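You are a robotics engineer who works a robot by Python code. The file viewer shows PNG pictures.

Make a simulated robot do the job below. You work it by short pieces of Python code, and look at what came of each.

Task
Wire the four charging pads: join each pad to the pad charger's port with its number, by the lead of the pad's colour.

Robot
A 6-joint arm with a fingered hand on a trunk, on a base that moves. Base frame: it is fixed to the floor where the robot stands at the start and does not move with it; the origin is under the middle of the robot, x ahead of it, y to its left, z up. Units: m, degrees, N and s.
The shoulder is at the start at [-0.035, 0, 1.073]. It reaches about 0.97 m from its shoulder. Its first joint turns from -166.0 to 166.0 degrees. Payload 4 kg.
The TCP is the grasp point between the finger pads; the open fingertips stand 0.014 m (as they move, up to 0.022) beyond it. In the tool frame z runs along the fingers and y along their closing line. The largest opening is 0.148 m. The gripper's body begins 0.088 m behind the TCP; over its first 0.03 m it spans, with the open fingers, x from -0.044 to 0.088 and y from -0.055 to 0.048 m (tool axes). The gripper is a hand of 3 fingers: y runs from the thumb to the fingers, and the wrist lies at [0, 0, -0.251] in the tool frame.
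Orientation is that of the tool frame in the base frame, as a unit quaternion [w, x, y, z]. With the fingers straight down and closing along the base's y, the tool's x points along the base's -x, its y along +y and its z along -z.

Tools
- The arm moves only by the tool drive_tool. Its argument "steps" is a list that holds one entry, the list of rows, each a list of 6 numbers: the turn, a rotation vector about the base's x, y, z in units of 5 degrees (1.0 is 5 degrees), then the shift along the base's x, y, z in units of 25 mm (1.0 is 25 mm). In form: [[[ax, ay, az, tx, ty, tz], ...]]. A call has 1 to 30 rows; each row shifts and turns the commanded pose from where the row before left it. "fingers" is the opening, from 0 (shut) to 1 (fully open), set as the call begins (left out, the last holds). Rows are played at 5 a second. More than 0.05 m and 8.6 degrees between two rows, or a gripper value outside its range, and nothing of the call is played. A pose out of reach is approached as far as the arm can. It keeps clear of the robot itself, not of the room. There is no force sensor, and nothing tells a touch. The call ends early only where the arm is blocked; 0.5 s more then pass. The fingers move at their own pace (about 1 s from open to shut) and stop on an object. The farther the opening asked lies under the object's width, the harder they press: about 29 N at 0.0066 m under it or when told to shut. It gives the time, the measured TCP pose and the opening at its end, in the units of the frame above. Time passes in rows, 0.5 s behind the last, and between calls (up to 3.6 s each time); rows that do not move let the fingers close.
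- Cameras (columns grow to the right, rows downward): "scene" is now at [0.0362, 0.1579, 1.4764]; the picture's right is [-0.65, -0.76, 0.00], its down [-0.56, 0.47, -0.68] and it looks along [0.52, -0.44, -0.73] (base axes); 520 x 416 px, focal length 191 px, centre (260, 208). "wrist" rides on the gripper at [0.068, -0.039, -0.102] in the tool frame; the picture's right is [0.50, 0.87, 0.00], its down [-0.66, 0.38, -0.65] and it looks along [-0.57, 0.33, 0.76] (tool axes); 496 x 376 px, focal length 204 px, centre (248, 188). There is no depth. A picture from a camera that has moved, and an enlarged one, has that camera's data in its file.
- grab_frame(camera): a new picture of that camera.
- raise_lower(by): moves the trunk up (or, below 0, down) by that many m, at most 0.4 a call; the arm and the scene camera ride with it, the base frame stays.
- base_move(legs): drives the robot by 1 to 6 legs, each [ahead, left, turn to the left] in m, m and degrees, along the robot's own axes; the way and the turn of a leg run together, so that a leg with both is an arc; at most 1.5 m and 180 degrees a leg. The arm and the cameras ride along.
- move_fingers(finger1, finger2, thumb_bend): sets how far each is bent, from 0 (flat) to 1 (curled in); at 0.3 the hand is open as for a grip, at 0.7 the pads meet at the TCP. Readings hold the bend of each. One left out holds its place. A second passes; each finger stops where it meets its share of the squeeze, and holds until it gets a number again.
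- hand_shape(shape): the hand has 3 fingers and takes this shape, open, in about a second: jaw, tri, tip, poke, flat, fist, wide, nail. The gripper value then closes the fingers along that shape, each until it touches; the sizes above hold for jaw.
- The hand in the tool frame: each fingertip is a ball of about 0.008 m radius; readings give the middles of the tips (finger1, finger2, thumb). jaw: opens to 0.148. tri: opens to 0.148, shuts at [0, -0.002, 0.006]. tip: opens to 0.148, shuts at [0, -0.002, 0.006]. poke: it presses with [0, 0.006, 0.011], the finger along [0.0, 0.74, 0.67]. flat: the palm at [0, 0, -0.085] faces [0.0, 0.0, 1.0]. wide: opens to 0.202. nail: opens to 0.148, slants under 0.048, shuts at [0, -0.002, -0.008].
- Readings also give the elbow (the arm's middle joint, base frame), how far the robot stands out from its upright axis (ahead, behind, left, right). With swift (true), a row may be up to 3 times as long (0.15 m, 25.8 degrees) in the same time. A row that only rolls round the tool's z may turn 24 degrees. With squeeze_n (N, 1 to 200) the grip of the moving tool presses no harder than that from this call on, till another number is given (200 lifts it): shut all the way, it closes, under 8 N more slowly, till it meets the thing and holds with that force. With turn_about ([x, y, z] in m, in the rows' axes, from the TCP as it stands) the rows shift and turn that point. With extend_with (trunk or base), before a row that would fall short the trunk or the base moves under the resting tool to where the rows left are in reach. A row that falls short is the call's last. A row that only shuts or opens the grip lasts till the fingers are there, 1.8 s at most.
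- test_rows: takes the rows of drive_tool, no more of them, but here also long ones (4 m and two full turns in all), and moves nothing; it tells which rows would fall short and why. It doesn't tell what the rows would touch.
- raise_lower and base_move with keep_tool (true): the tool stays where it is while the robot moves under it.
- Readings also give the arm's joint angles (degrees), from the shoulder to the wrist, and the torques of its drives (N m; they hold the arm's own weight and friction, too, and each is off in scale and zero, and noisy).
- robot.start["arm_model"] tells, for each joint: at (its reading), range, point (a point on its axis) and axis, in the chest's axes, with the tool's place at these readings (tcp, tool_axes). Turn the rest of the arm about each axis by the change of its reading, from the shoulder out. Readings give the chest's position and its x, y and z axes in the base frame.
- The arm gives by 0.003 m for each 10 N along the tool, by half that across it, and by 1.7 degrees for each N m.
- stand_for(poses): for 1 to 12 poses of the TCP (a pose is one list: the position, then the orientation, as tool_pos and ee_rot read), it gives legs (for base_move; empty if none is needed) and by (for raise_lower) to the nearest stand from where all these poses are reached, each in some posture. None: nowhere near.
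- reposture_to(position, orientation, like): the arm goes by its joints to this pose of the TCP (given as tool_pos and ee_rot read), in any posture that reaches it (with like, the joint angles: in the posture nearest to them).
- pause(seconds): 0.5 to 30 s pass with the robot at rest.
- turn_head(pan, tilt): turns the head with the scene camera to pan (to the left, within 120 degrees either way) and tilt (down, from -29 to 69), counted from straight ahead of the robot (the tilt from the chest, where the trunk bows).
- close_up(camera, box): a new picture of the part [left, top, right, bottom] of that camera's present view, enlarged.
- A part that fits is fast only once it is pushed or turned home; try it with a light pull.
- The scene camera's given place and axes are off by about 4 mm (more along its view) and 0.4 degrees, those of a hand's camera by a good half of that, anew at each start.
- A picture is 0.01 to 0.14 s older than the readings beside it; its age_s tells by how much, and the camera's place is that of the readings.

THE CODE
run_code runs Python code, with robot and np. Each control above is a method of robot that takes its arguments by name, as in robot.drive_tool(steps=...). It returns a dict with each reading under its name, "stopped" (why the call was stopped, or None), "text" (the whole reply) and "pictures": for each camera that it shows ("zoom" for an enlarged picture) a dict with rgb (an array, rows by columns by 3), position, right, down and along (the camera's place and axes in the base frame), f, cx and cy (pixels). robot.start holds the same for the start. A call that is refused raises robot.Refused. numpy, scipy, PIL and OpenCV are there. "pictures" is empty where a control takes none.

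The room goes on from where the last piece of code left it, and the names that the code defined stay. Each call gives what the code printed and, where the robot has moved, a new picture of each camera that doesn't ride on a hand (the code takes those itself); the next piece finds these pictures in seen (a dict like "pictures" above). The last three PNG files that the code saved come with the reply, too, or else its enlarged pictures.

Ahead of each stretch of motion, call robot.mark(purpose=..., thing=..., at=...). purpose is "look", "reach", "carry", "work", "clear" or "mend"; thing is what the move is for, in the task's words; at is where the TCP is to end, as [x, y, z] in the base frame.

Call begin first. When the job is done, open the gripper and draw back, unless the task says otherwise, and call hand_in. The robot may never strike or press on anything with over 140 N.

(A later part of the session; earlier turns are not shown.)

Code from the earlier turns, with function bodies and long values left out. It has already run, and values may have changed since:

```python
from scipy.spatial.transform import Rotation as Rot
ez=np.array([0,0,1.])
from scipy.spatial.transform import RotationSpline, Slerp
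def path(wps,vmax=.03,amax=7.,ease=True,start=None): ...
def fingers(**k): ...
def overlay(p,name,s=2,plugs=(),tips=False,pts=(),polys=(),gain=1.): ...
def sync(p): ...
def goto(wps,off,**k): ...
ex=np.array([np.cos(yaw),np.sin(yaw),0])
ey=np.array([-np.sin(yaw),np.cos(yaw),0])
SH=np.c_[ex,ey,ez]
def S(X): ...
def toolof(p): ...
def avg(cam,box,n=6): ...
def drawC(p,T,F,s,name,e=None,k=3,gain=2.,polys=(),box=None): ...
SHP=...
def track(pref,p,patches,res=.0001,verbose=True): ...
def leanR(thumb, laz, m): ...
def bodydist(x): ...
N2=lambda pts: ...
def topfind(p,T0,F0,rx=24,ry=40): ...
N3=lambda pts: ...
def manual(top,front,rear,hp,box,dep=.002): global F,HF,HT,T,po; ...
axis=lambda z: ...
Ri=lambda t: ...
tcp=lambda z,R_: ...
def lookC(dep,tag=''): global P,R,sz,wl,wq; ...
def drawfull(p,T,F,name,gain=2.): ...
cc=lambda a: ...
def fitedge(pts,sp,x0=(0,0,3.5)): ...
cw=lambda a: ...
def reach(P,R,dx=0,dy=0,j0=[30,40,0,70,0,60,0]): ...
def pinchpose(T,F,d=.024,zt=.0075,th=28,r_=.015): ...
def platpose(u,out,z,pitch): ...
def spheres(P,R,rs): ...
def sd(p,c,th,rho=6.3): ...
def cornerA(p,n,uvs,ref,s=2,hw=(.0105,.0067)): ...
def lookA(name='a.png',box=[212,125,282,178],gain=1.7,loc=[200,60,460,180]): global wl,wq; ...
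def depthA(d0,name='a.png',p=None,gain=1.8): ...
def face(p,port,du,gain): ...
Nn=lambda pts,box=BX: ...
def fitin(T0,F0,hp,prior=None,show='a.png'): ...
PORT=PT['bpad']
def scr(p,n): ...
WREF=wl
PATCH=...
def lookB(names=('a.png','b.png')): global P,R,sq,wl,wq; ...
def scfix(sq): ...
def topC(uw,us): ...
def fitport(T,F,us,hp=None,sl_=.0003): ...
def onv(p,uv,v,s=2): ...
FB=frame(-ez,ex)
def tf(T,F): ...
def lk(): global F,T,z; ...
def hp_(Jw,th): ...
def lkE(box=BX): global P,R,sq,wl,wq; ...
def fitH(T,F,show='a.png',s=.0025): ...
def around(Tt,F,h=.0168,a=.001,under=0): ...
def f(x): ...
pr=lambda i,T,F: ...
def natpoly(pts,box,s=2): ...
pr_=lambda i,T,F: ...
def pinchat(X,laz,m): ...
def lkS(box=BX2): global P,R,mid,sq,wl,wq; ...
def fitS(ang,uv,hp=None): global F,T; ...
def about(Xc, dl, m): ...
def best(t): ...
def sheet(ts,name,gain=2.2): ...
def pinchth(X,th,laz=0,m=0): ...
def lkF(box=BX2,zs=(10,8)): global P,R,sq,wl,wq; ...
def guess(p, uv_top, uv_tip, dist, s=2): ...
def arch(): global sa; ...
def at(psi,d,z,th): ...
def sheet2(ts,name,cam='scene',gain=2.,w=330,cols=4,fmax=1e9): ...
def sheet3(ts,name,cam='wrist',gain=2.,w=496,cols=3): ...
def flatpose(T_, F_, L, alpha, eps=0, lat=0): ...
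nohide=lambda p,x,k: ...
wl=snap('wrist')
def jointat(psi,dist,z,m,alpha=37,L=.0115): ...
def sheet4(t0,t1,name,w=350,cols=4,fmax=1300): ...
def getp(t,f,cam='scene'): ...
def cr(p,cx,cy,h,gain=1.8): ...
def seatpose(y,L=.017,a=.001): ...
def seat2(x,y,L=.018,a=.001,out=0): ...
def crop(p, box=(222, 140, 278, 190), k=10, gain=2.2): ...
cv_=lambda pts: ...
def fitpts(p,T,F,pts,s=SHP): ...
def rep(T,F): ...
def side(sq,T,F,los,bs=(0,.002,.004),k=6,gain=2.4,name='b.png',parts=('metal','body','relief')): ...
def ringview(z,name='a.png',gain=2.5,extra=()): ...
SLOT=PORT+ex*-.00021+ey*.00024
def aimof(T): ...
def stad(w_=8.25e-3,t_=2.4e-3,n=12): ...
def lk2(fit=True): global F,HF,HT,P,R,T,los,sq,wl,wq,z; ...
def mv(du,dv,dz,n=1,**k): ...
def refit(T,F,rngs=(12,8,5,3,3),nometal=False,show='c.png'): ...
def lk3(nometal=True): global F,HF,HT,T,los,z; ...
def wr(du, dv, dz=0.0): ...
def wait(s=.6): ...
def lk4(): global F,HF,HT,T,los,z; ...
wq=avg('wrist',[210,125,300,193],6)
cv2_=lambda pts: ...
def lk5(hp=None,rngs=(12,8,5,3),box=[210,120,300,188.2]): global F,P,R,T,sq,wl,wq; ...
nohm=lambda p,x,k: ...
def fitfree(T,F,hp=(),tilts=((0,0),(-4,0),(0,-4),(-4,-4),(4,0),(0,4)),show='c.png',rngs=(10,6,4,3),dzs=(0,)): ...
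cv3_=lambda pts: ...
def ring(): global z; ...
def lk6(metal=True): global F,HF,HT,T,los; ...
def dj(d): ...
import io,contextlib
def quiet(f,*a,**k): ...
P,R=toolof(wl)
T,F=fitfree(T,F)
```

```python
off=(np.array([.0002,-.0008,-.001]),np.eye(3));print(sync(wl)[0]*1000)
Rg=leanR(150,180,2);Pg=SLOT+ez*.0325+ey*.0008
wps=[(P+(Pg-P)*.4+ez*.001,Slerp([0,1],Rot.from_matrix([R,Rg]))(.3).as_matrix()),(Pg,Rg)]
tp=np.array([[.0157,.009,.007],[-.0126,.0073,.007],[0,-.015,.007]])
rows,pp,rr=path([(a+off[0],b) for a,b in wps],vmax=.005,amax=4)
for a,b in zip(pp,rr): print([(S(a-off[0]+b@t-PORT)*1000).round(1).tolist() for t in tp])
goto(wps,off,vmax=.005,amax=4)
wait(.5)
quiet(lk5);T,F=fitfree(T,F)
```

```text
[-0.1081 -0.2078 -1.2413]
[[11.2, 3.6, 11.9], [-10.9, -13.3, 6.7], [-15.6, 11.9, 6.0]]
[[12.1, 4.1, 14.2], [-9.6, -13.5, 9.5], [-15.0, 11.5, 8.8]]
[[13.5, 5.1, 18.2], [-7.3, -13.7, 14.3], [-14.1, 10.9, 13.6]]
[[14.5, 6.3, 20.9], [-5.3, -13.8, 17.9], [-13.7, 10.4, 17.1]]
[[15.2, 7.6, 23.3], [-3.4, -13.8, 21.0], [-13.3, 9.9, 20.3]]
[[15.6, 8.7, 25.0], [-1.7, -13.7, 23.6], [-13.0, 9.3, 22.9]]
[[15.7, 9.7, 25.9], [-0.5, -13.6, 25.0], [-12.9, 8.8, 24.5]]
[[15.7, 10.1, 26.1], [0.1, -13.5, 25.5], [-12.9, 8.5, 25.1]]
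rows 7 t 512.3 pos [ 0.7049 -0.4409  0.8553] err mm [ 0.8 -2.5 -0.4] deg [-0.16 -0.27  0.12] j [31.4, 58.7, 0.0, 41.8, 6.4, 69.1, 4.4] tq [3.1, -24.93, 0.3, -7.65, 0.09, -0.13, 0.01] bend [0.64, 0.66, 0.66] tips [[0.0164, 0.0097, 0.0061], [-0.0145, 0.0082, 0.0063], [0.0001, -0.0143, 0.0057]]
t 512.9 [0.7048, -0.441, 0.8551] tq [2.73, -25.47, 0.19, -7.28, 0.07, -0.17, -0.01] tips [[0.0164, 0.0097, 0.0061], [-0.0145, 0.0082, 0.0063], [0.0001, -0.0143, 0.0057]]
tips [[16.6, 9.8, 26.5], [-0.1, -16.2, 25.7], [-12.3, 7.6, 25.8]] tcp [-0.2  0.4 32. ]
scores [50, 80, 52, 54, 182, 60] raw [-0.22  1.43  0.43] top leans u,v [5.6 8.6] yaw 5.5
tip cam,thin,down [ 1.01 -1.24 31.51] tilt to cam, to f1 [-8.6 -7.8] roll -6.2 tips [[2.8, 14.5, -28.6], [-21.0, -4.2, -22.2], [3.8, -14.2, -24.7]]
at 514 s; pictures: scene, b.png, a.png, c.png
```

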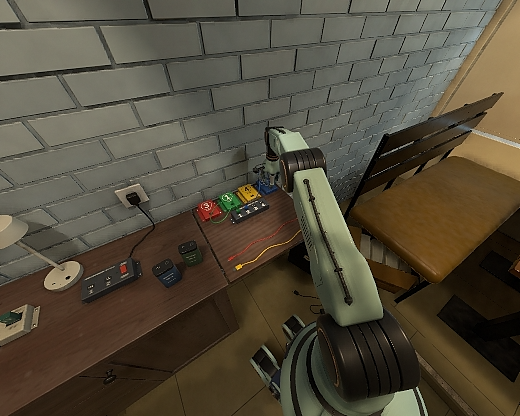

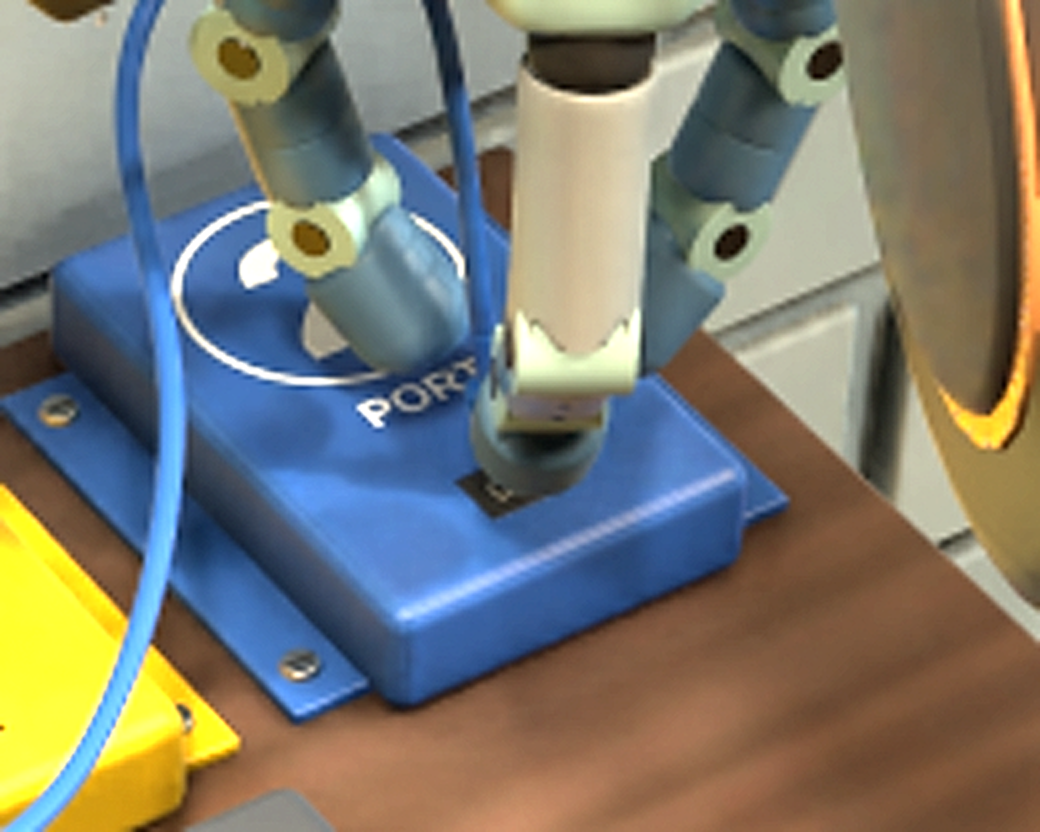

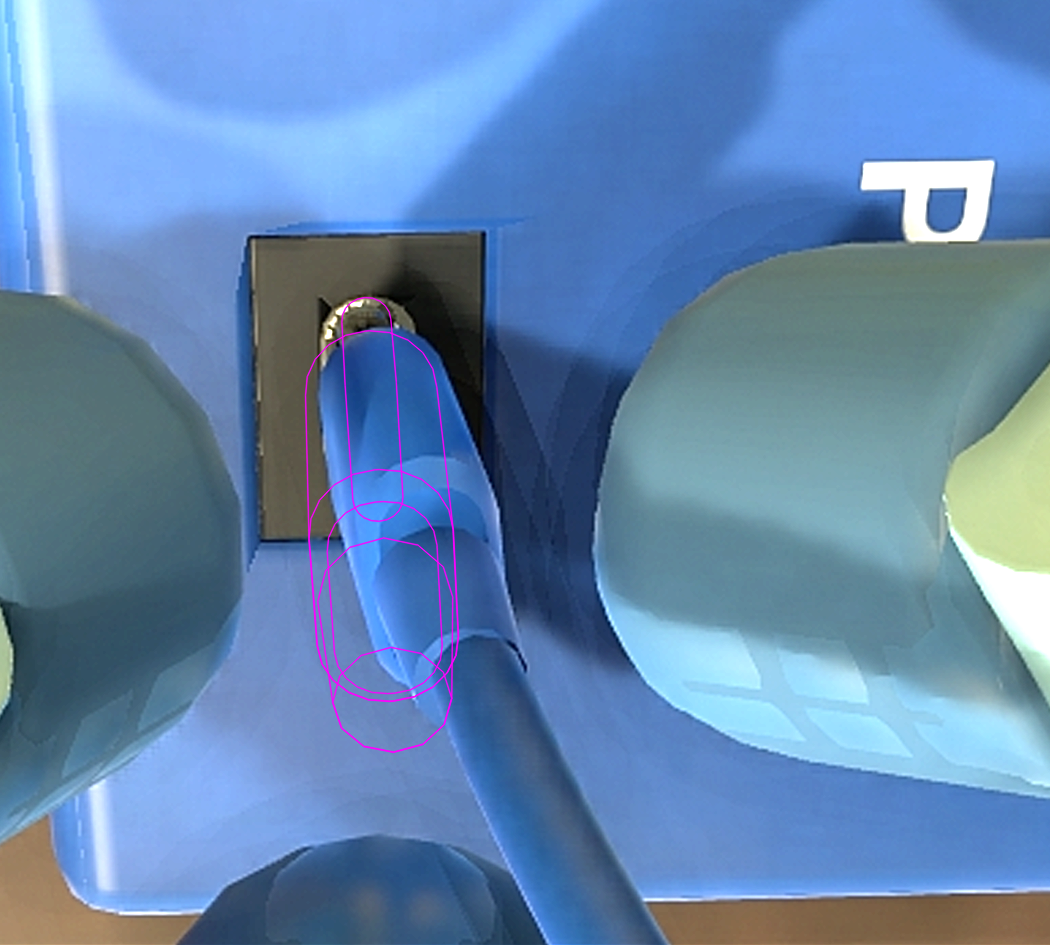

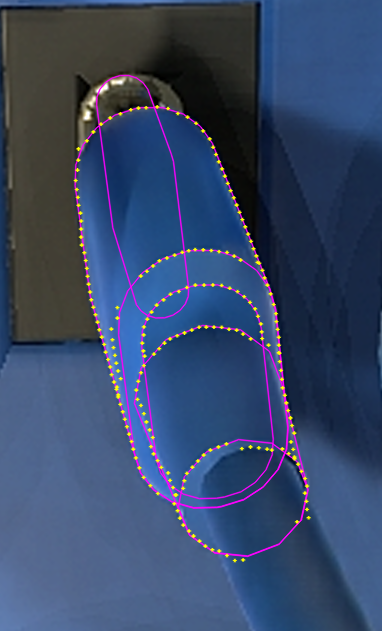

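```python
mv(.4,.9,-.8,2,fingers=0.04,squeeze_n=14)
wait(.5)
quiet(lk5);print(np.linalg.norm(wl['tips'][:,:2],axis=1)*1000)
```

```text
None t 519.1 [0.7058, -0.4383, 0.8536] tq [3.5, -25.23, 0.31, -7.07, 0.05, -0.07, -0.05] tips [[0.0102, 0.0053, 0.006], [-0.0109, 0.0056, 0.0057], [0.0, -0.011, 0.0058]]
t 519.6 [0.7056, -0.4386, 0.8538] tq [3.19, -25.2, 0.39, -7.38, 0.01, -0.1, 0.02] tips [[0.0092, 0.0056, 0.0063], [-0.0109, 0.0056, 0.0057], [0.0, -0.011, 0.0058]]
tips [[9.9, 6.1, 25.0], [-0.2, -11.3, 25.2], [-9.1, 6.4, 24.8]] tcp [ 0.2  0.9 30.9]
[10.7703 12.2544 11.    ]
at 520 s; pictures: scene, b.png, a.png
```

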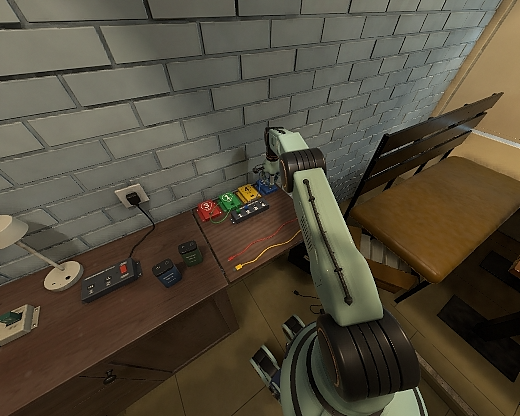

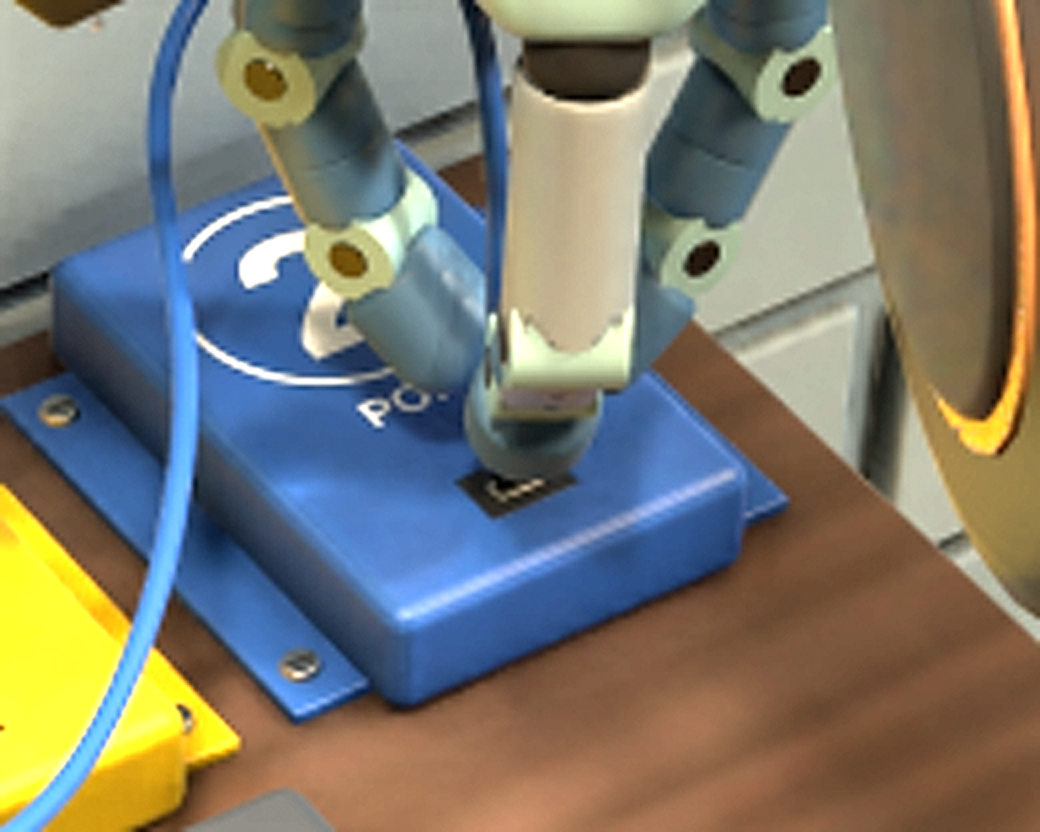

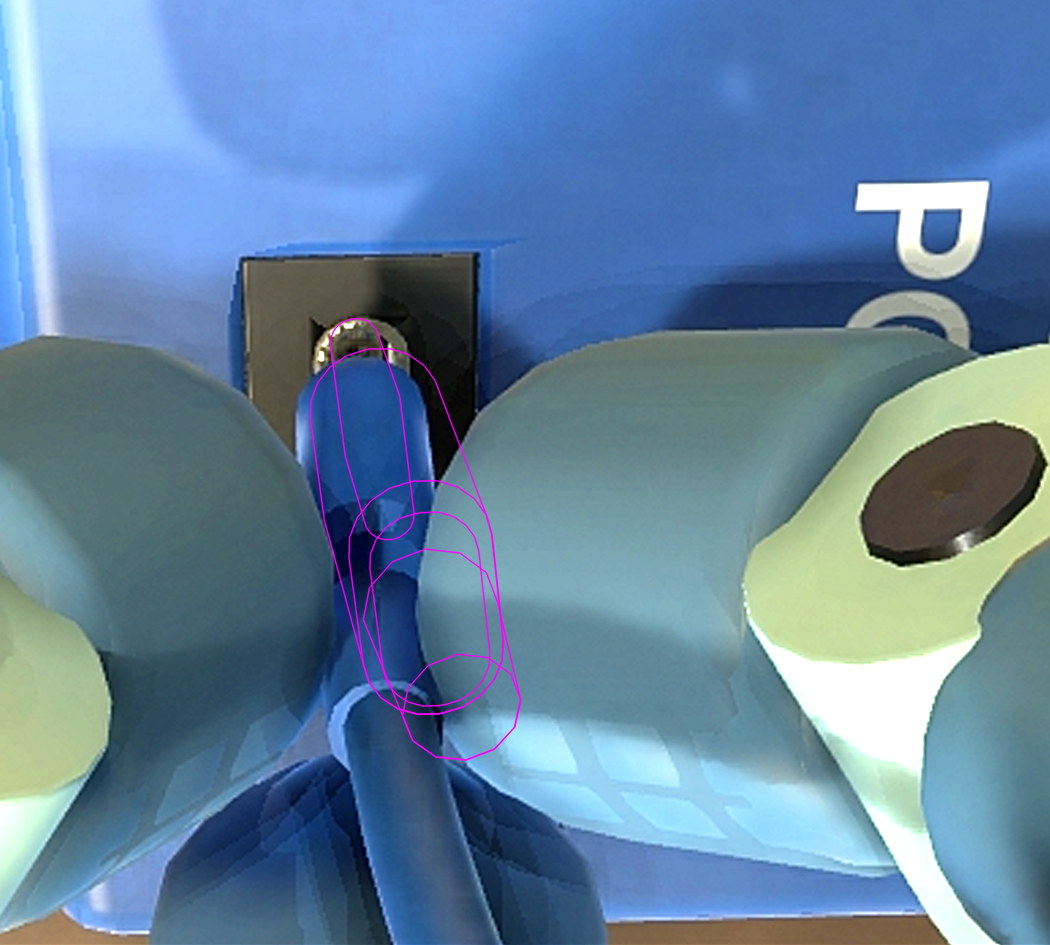

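```python
HC=[cv3_([(-300,380),(45,330),(155,345),(245,395),(300,455),(338,540),(338,660),(320,720),(-300,1100)]),cv3_([(1300,320),(680,322),(550,355),(470,405),(425,490),(412,590),(425,680),(445,740),(1300,1000)]),cv3_([(343,740),(355,705),(385,692),(425,702),(560,1200),(450,1200)])]
pts={'body':cv3_([(296,420),(310,385),(345,361),(385,361),(420,385),(432,460)]),'rear1':cv3_([(345,507),(375,498),(410,502)]),'rear2':cv3_([(345,545),(378,533),(410,540)]),'relief':cv3_([(378,570),(345,578),(329,735)]),'top':cv3_([(329,735),(340,700),(380,681),(420,690),(345,765)])}
T,F=fitpts(wq,T,Rot.from_rotvec(-ex*np.radians(5)).as_matrix()@FB,pts);print((S(T-PORT)*1000).round(2),np.degrees(-S(F[:,2])[:2]).round(1))
mv(-.3,-.9,-2.0,2,fingers=0.0)
quiet(lk5);print(np.linalg.norm(wl['tips'][:,:2],axis=1)*1000)
```

```text
rms 0.55
[-0.75  0.86 -0.18] [1.3 7.2]
None t 520.3 [0.7048, -0.4393, 0.854] tq [3.18, -22.96, 0.27, -6.17, -0.07, -0.04, 0.02] tips [[0.0077, 0.005, 0.0062], [-0.0074, 0.0037, 0.0058], [0.0001, -0.0097, 0.0061]]
tips [[8.3, 4.5, 25.3], [-0.4, -7.9, 25.3], [-8.3, 5.3, 24.7]] tcp [-0.2  0.3 31.1]
[9.181  8.2735 9.7005]
at 520 s; pictures: scene, b.png, a.png
```

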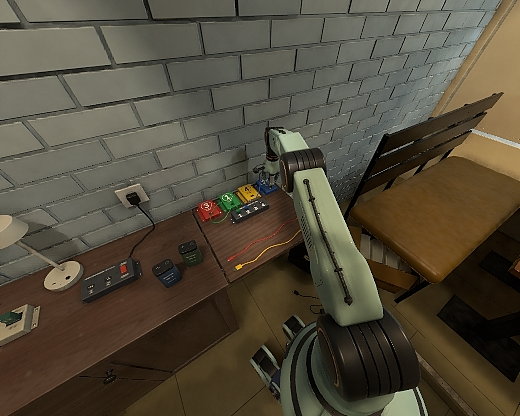

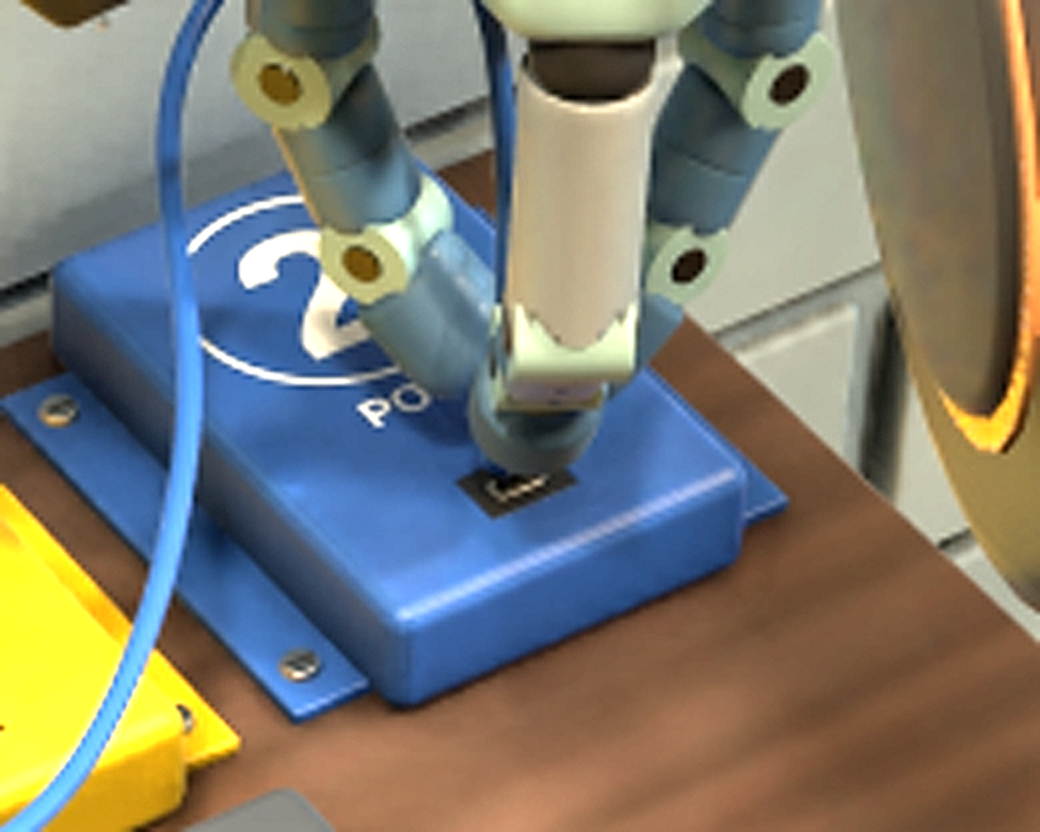

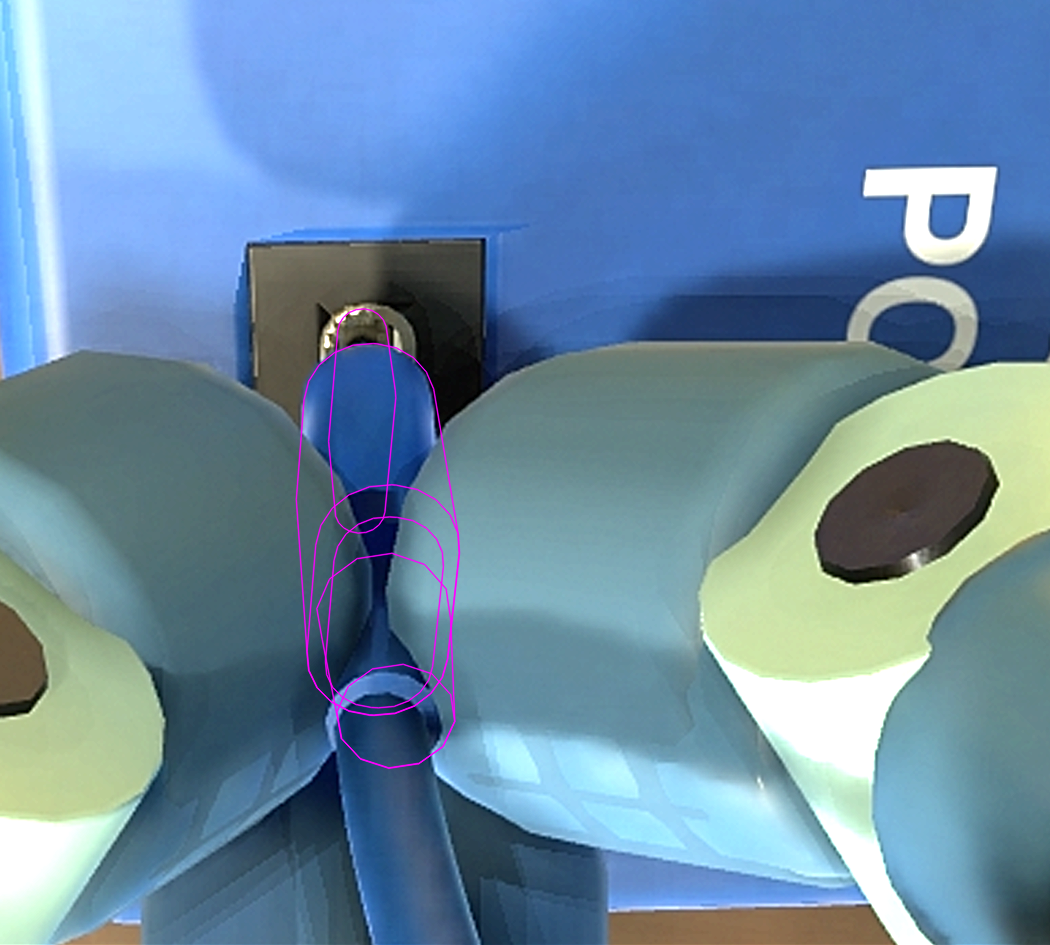

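```python
mv(-.2,-3.0,-1.0,2)
mv(0,0,-1.6,1)
T,F=PORT+SH@[-.0003,.0013,0],FB
quiet(lk5);print(np.linalg.norm(wl['tips'][:,:2],axis=1)*1000)
```

```text
None t 521.1 [0.7045, -0.4432, 0.854] tq [3.02, -20.83, 0.0, -5.72, -0.02, -0.14, -0.04] tips [[0.0077, 0.005, 0.0062], [-0.0061, 0.0035, 0.0061], [0.0001, -0.0092, 0.0062]]
None t 521.6 [0.7044, -0.4432, 0.8536] tq [2.18, -20.52, 0.31, -4.65, 0.0, -0.19, -0.03] tips [[0.0077, 0.005, 0.0062], [-0.0061, 0.0035, 0.0061], [0.0001, -0.0092, 0.0062]]
tips [[7.9, 1.2, 24.9], [-0.3, -10.0, 24.7], [-8.2, 1.8, 24.3]] tcp [-0.5 -2.9 30.8]
[9.181  7.0328 9.2005]
at 523 s; pictures: scene, b.png, a.png
```

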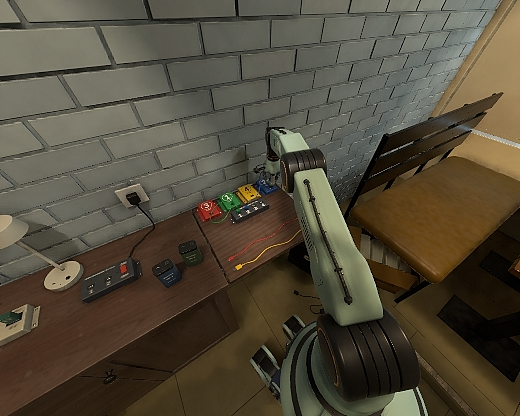

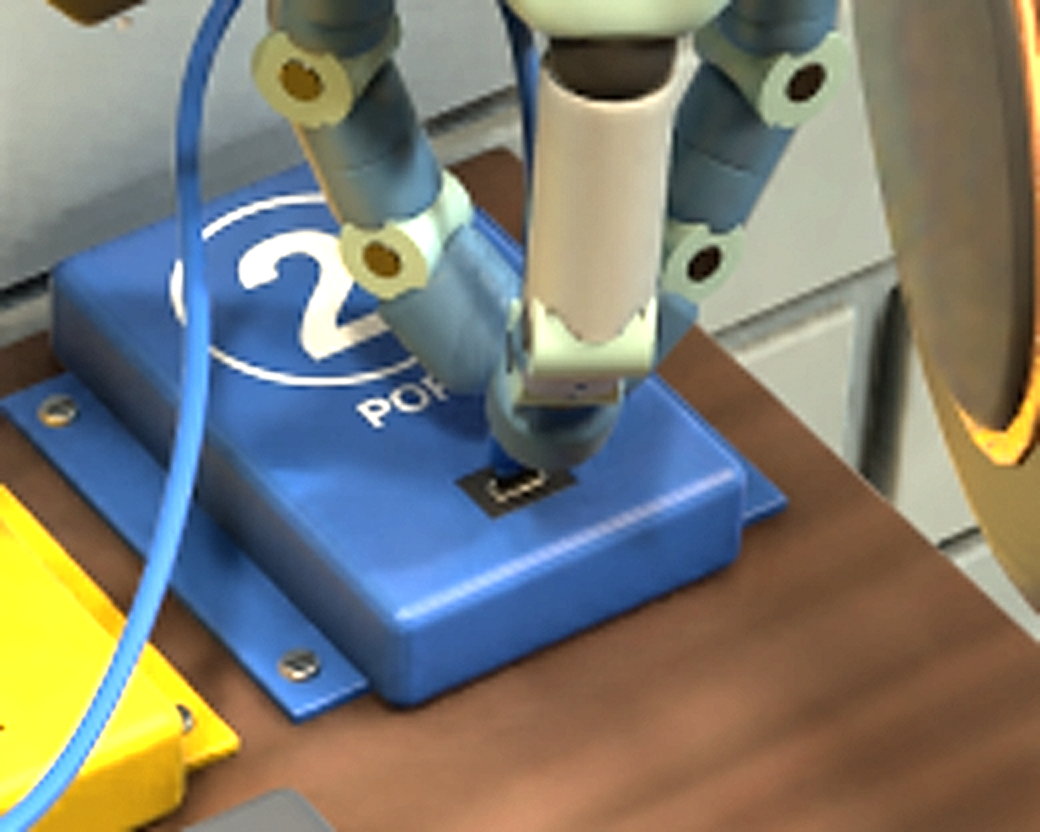

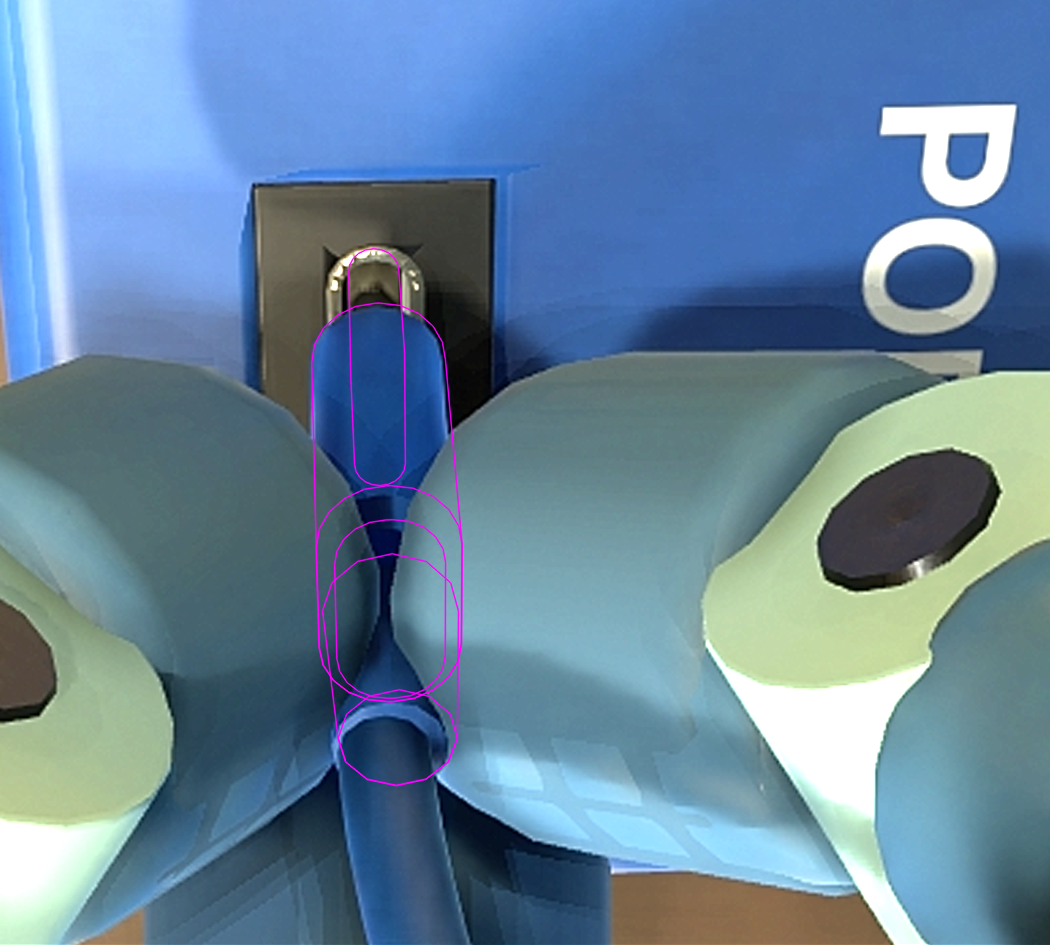

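```python
mv(0,0,-1.8,1)
quiet(lk5);print(np.linalg.norm(wl['tips'][:,:2],axis=1)*1000)
```

```text
None t 526.2 [0.7045, -0.4444, 0.8527] tq [1.98, -18.47, 0.27, -4.02, 0.17, 0.02, 0.0] tips [[0.0077, 0.005, 0.0062], [-0.0061, 0.0035, 0.0061], [0.0001, -0.0092, 0.0062]]
tips [[7.9, 0.8, 23.5], [-0.3, -10.4, 23.3], [-8.2, 1.3, 22.9]] tcp [-0.5 -3.3 29.4]
[9.181  7.0328 9.2005]
at 528 s; pictures: scene, b.png, a.png
```

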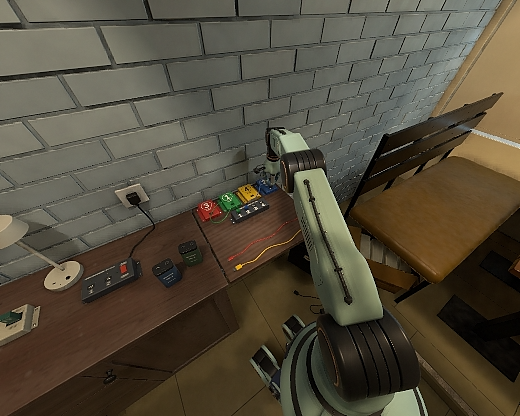

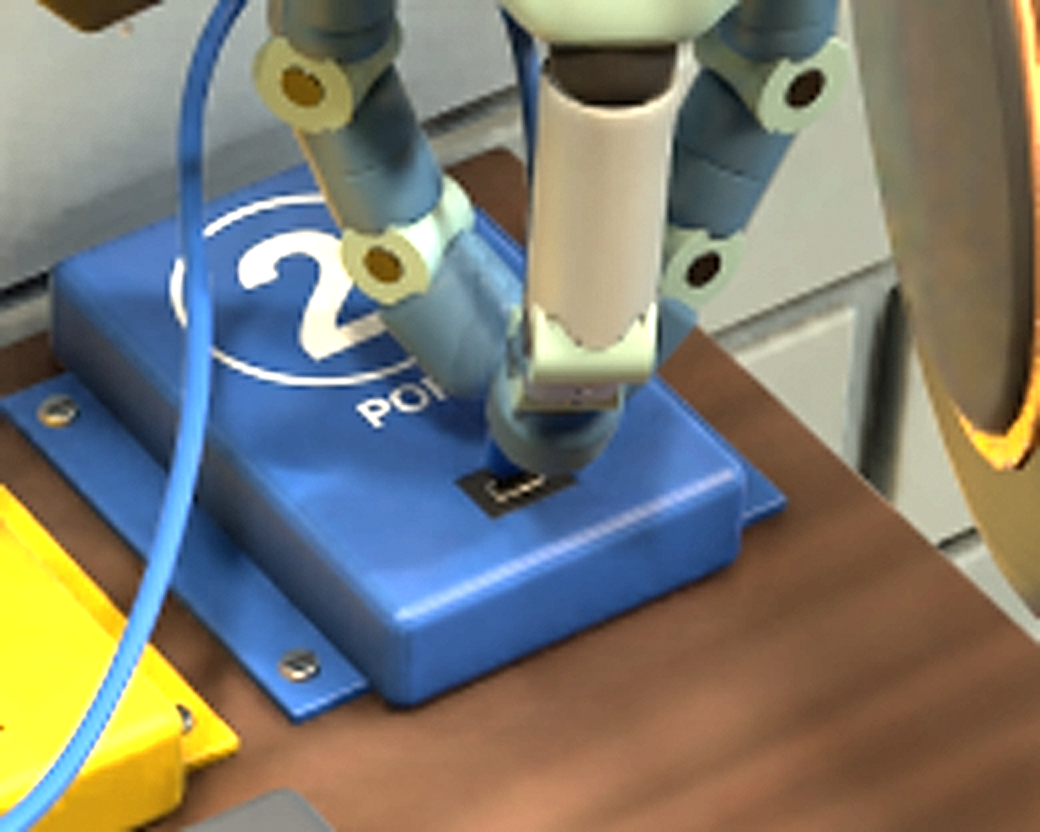

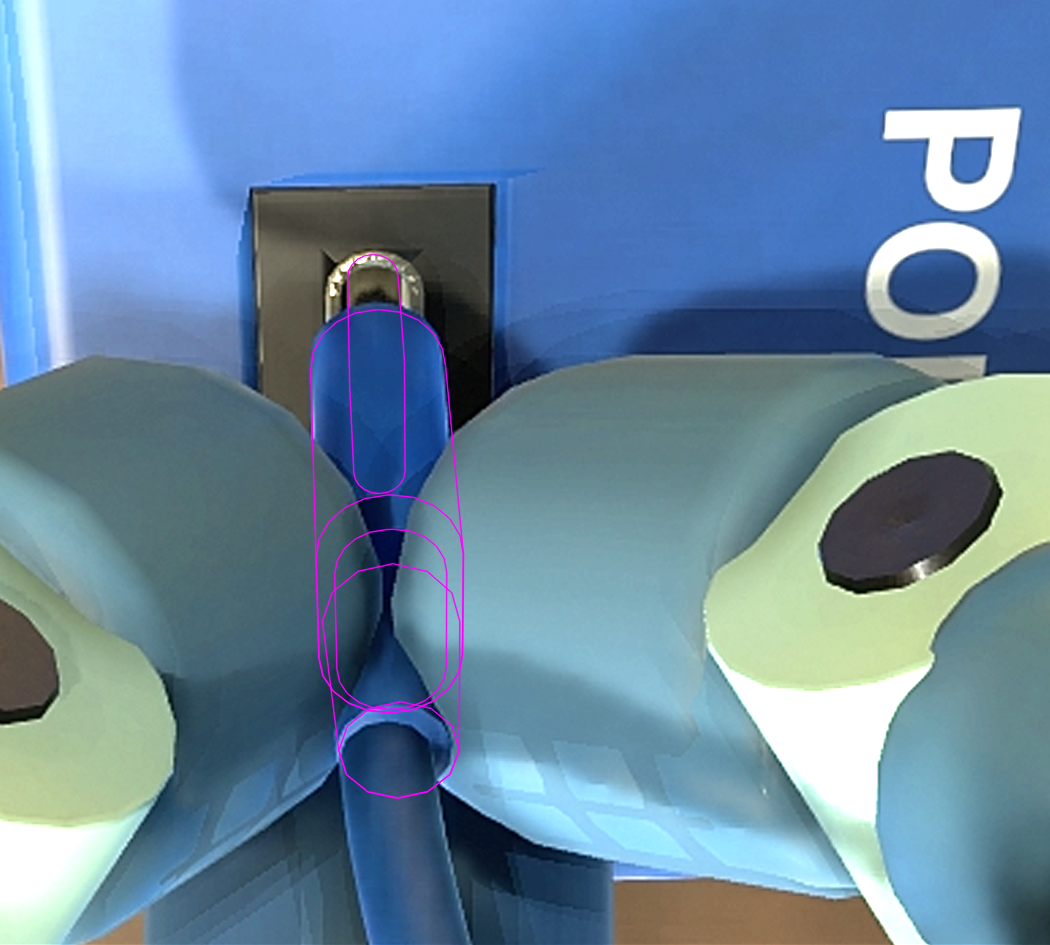

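```python
mv(0,.3,-3.5,2)
T=PORT+SH@[-.0003,.0013,-.004]
quiet(lk5);print(np.linalg.norm(wl['tips'][:,:2],axis=1)*1000)
```

```text
None t 532.0 [0.7039, -0.4427, 0.8505] tq [1.64, -15.82, 0.14, -2.97, 0.28, 0.01, -0.08] tips [[0.0077, 0.005, 0.0062], [-0.0061, 0.0035, 0.0061], [0.0001, -0.0092, 0.0062]]
tips [[8.5, 0.9, 22.2], [0.3, -10.3, 22.0], [-7.6, 1.5, 21.5]] tcp [ 0.1 -3.2 28. ]
[9.181  7.0328 9.2005]
at 532 s; pictures: scene, b.png, a.png
```

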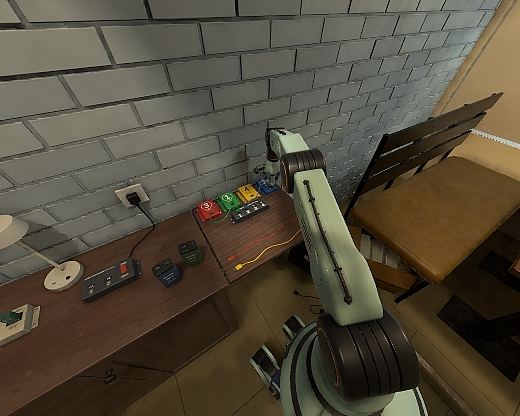

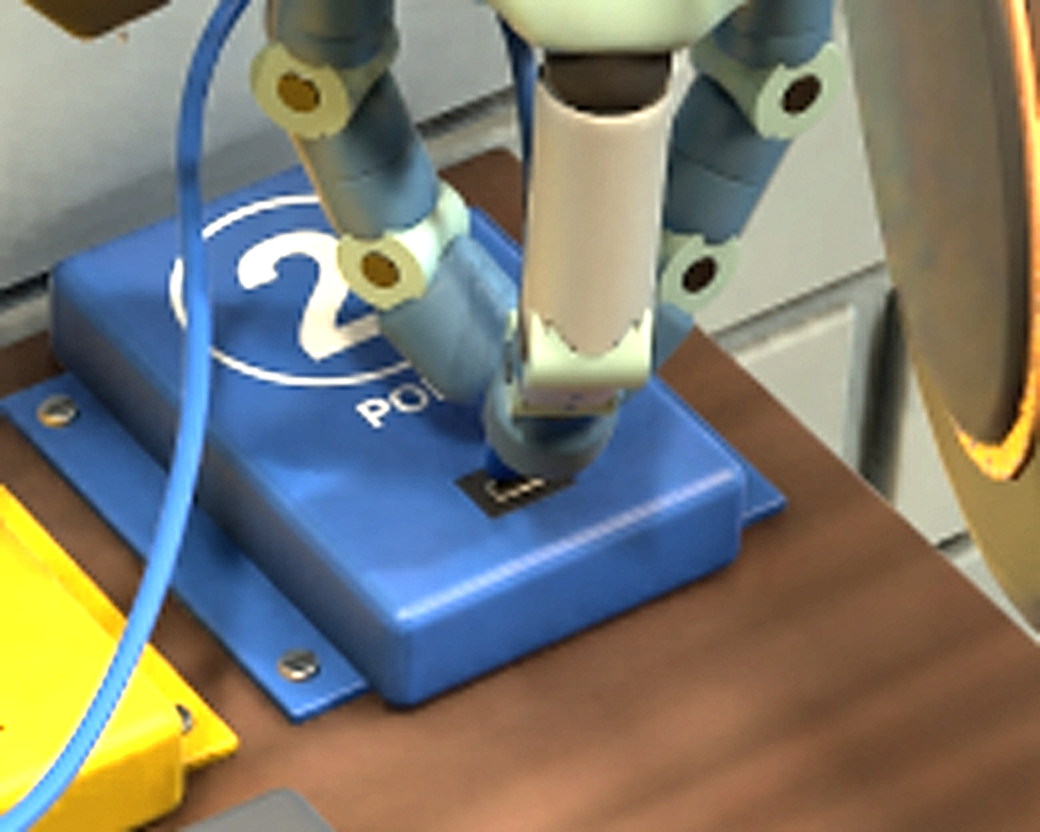

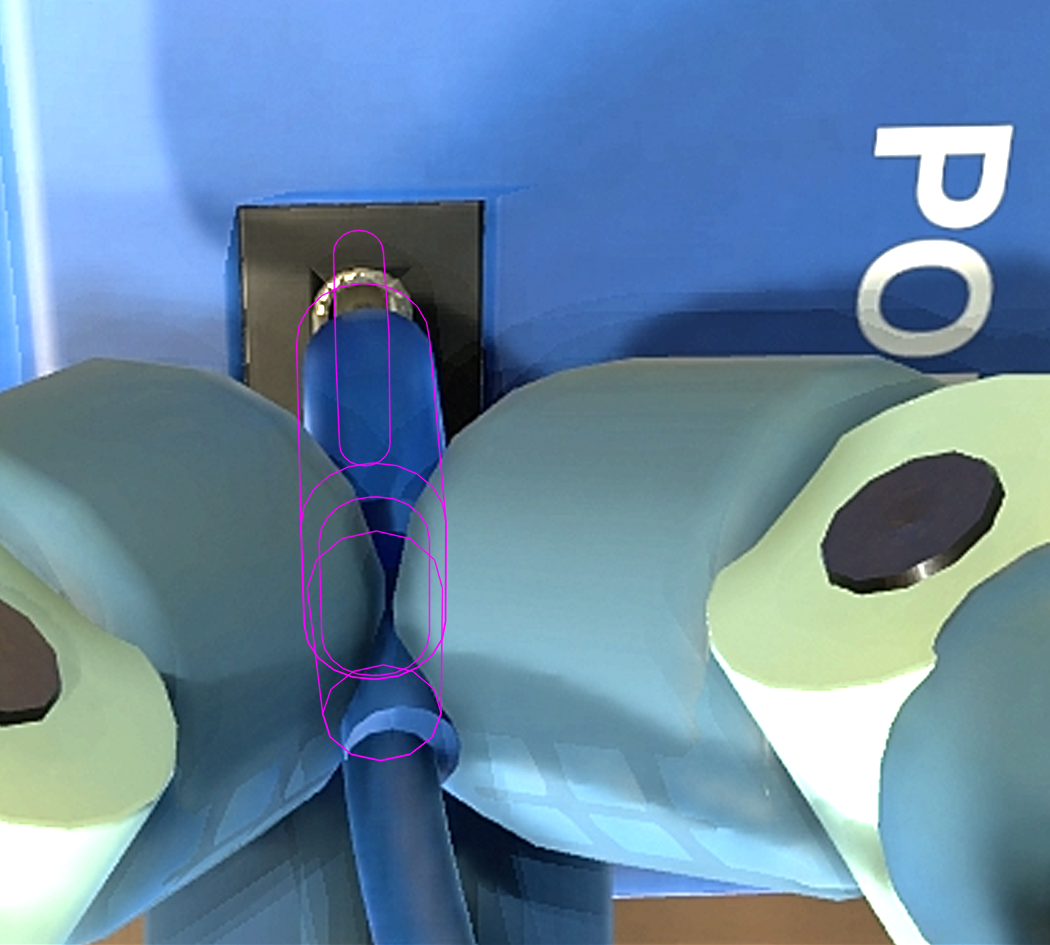

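```python
pts={'body':cv3_([(304,400),(310,345),(335,318),(365,308),(405,316),(430,350),(444,440)]),'rear1':cv3_([(365,505),(390,499),(410,503)]),'rear2':cv3_([(378,538),(400,536)]),'top':cv3_([(343,745),(355,718),(395,706),(435,713),(458,738),(452,775)])}
T,F=fitpts(wq,PORT+SH@[-.0003,.0013,-.002],FB,pts);print((S(T-PORT)*1000).round(2),np.degrees(-S(F[:,2])[:2]).round(1),np.degrees(Rot.from_matrix(F@FB.T).as_rotvec()[2]))
drawC(wq,T,F,SHP,'a.png',k=4);ring()
```

```text
rms 0.8
[-0.19  0.08 -4.44] [ 1.1 -1.8] 0.326611923707251
at 532 s; pictures: a.png, b.png
```

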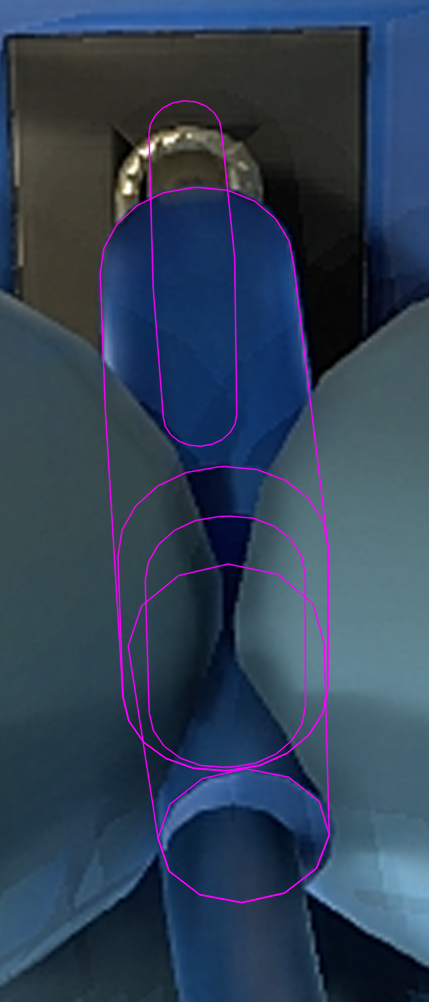

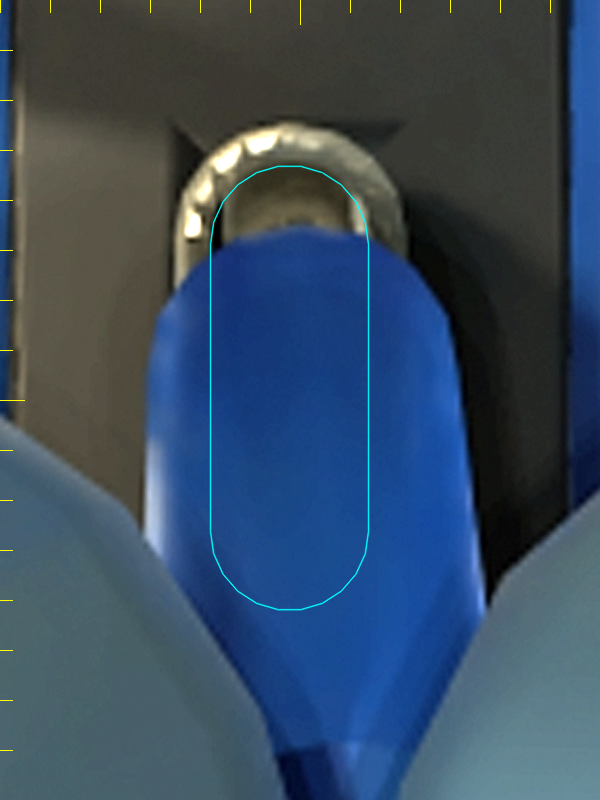

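```python
mv(-.3,.5,-2.5,1)
T=PORT+SH@[-.0002,.0001,-.0074];F=FB
quiet(lk5);print(np.linalg.norm(wl['tips'][:,:2],axis=1)*1000)
```

```text
None t 532.5 [0.7044, -0.4429, 0.8467] tq [1.26, -17.4, -0.08, -3.06, 0.22, -0.07, 0.0] tips [[0.0077, 0.005, 0.0062], [-0.0061, 0.0035, 0.0061], [0.0001, -0.0092, 0.0062]]
tips [[8.5, 1.6, 18.9], [0.3, -9.6, 18.6], [-7.6, 2.1, 18.2]] tcp [ 0.  -2.5 24.7]
[9.181  7.0328 9.2005]
at 532 s; pictures: scene, b.png, a.png
```

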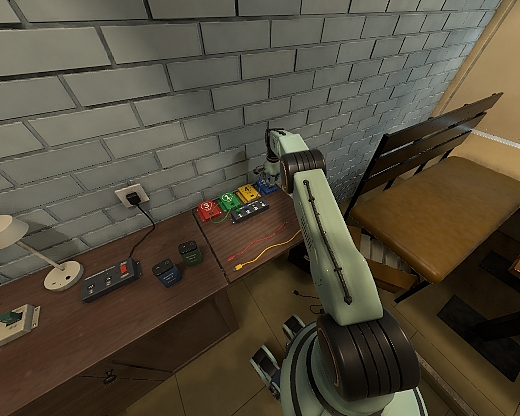

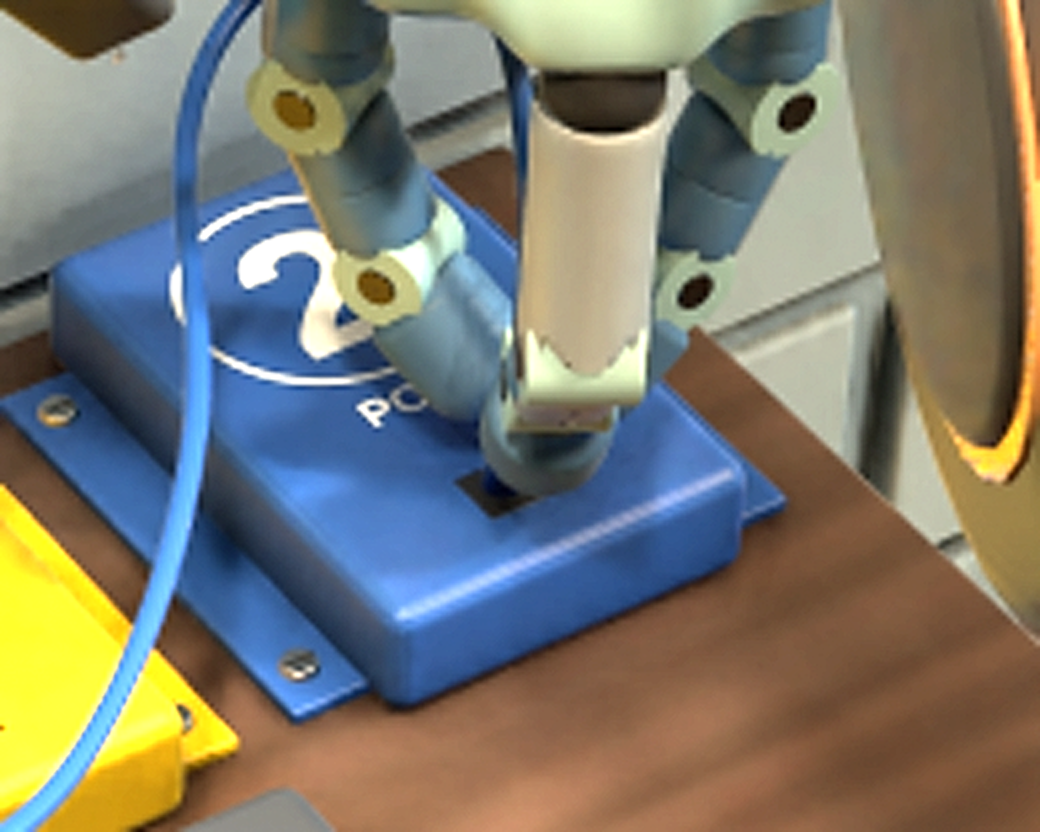

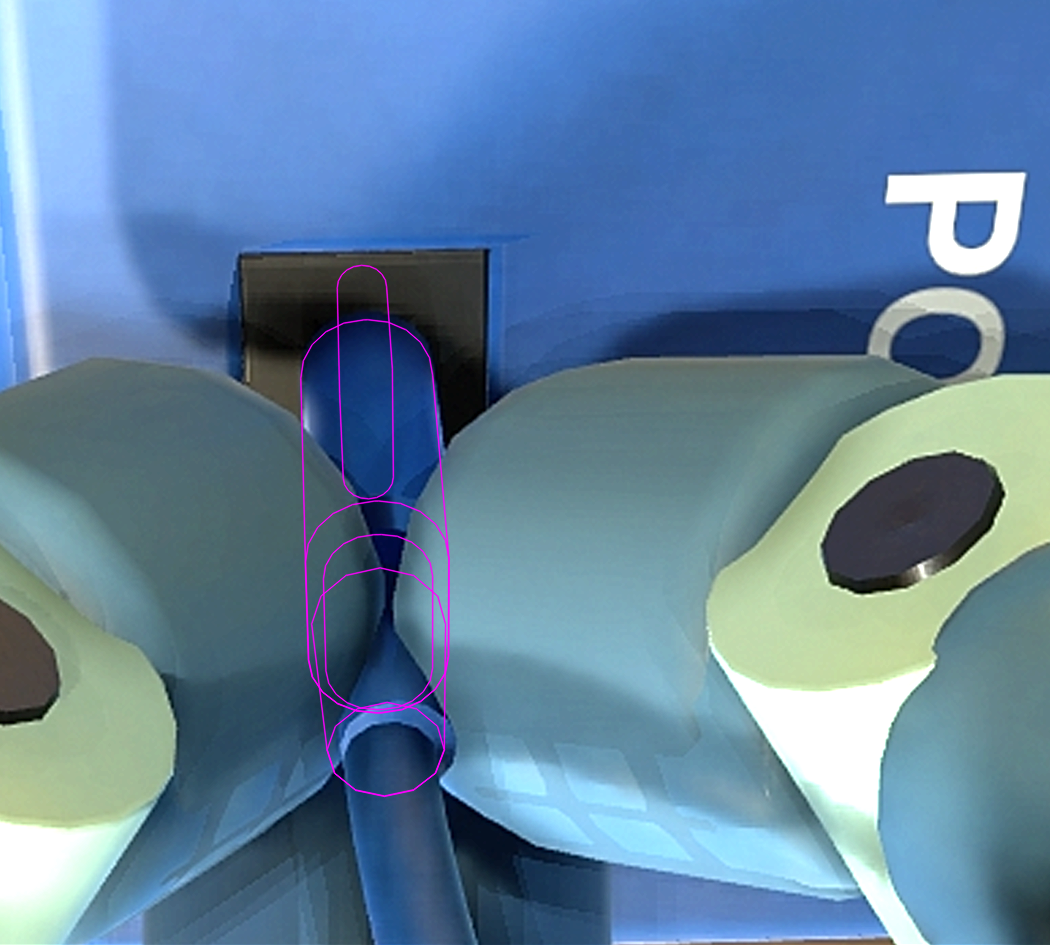

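```python
mv(-.2,0,-1.3,1)
quiet(lk5);overlay(wl,'c.png',1,gain=1.8)
sc=avg('scene',[215,150,315,230],4);overlay(sc,'b.png',2,gain=1.8)
```

```text
None t 532.7 [0.7044, -0.4431, 0.8465] tq [1.85, -15.85, -0.06, -3.3, 0.29, -0.09, -0.09] tips [[0.0077, 0.005, 0.0062], [-0.0061, 0.0035, 0.0061], [0.0001, -0.0092, 0.0062]]
tips [[8.4, 1.5, 18.8], [0.2, -9.7, 18.6], [-7.7, 2.1, 18.1]] tcp [-0.  -2.6 24.7]
at 533 s; pictures: scene, a.png, c.png, b.png
```

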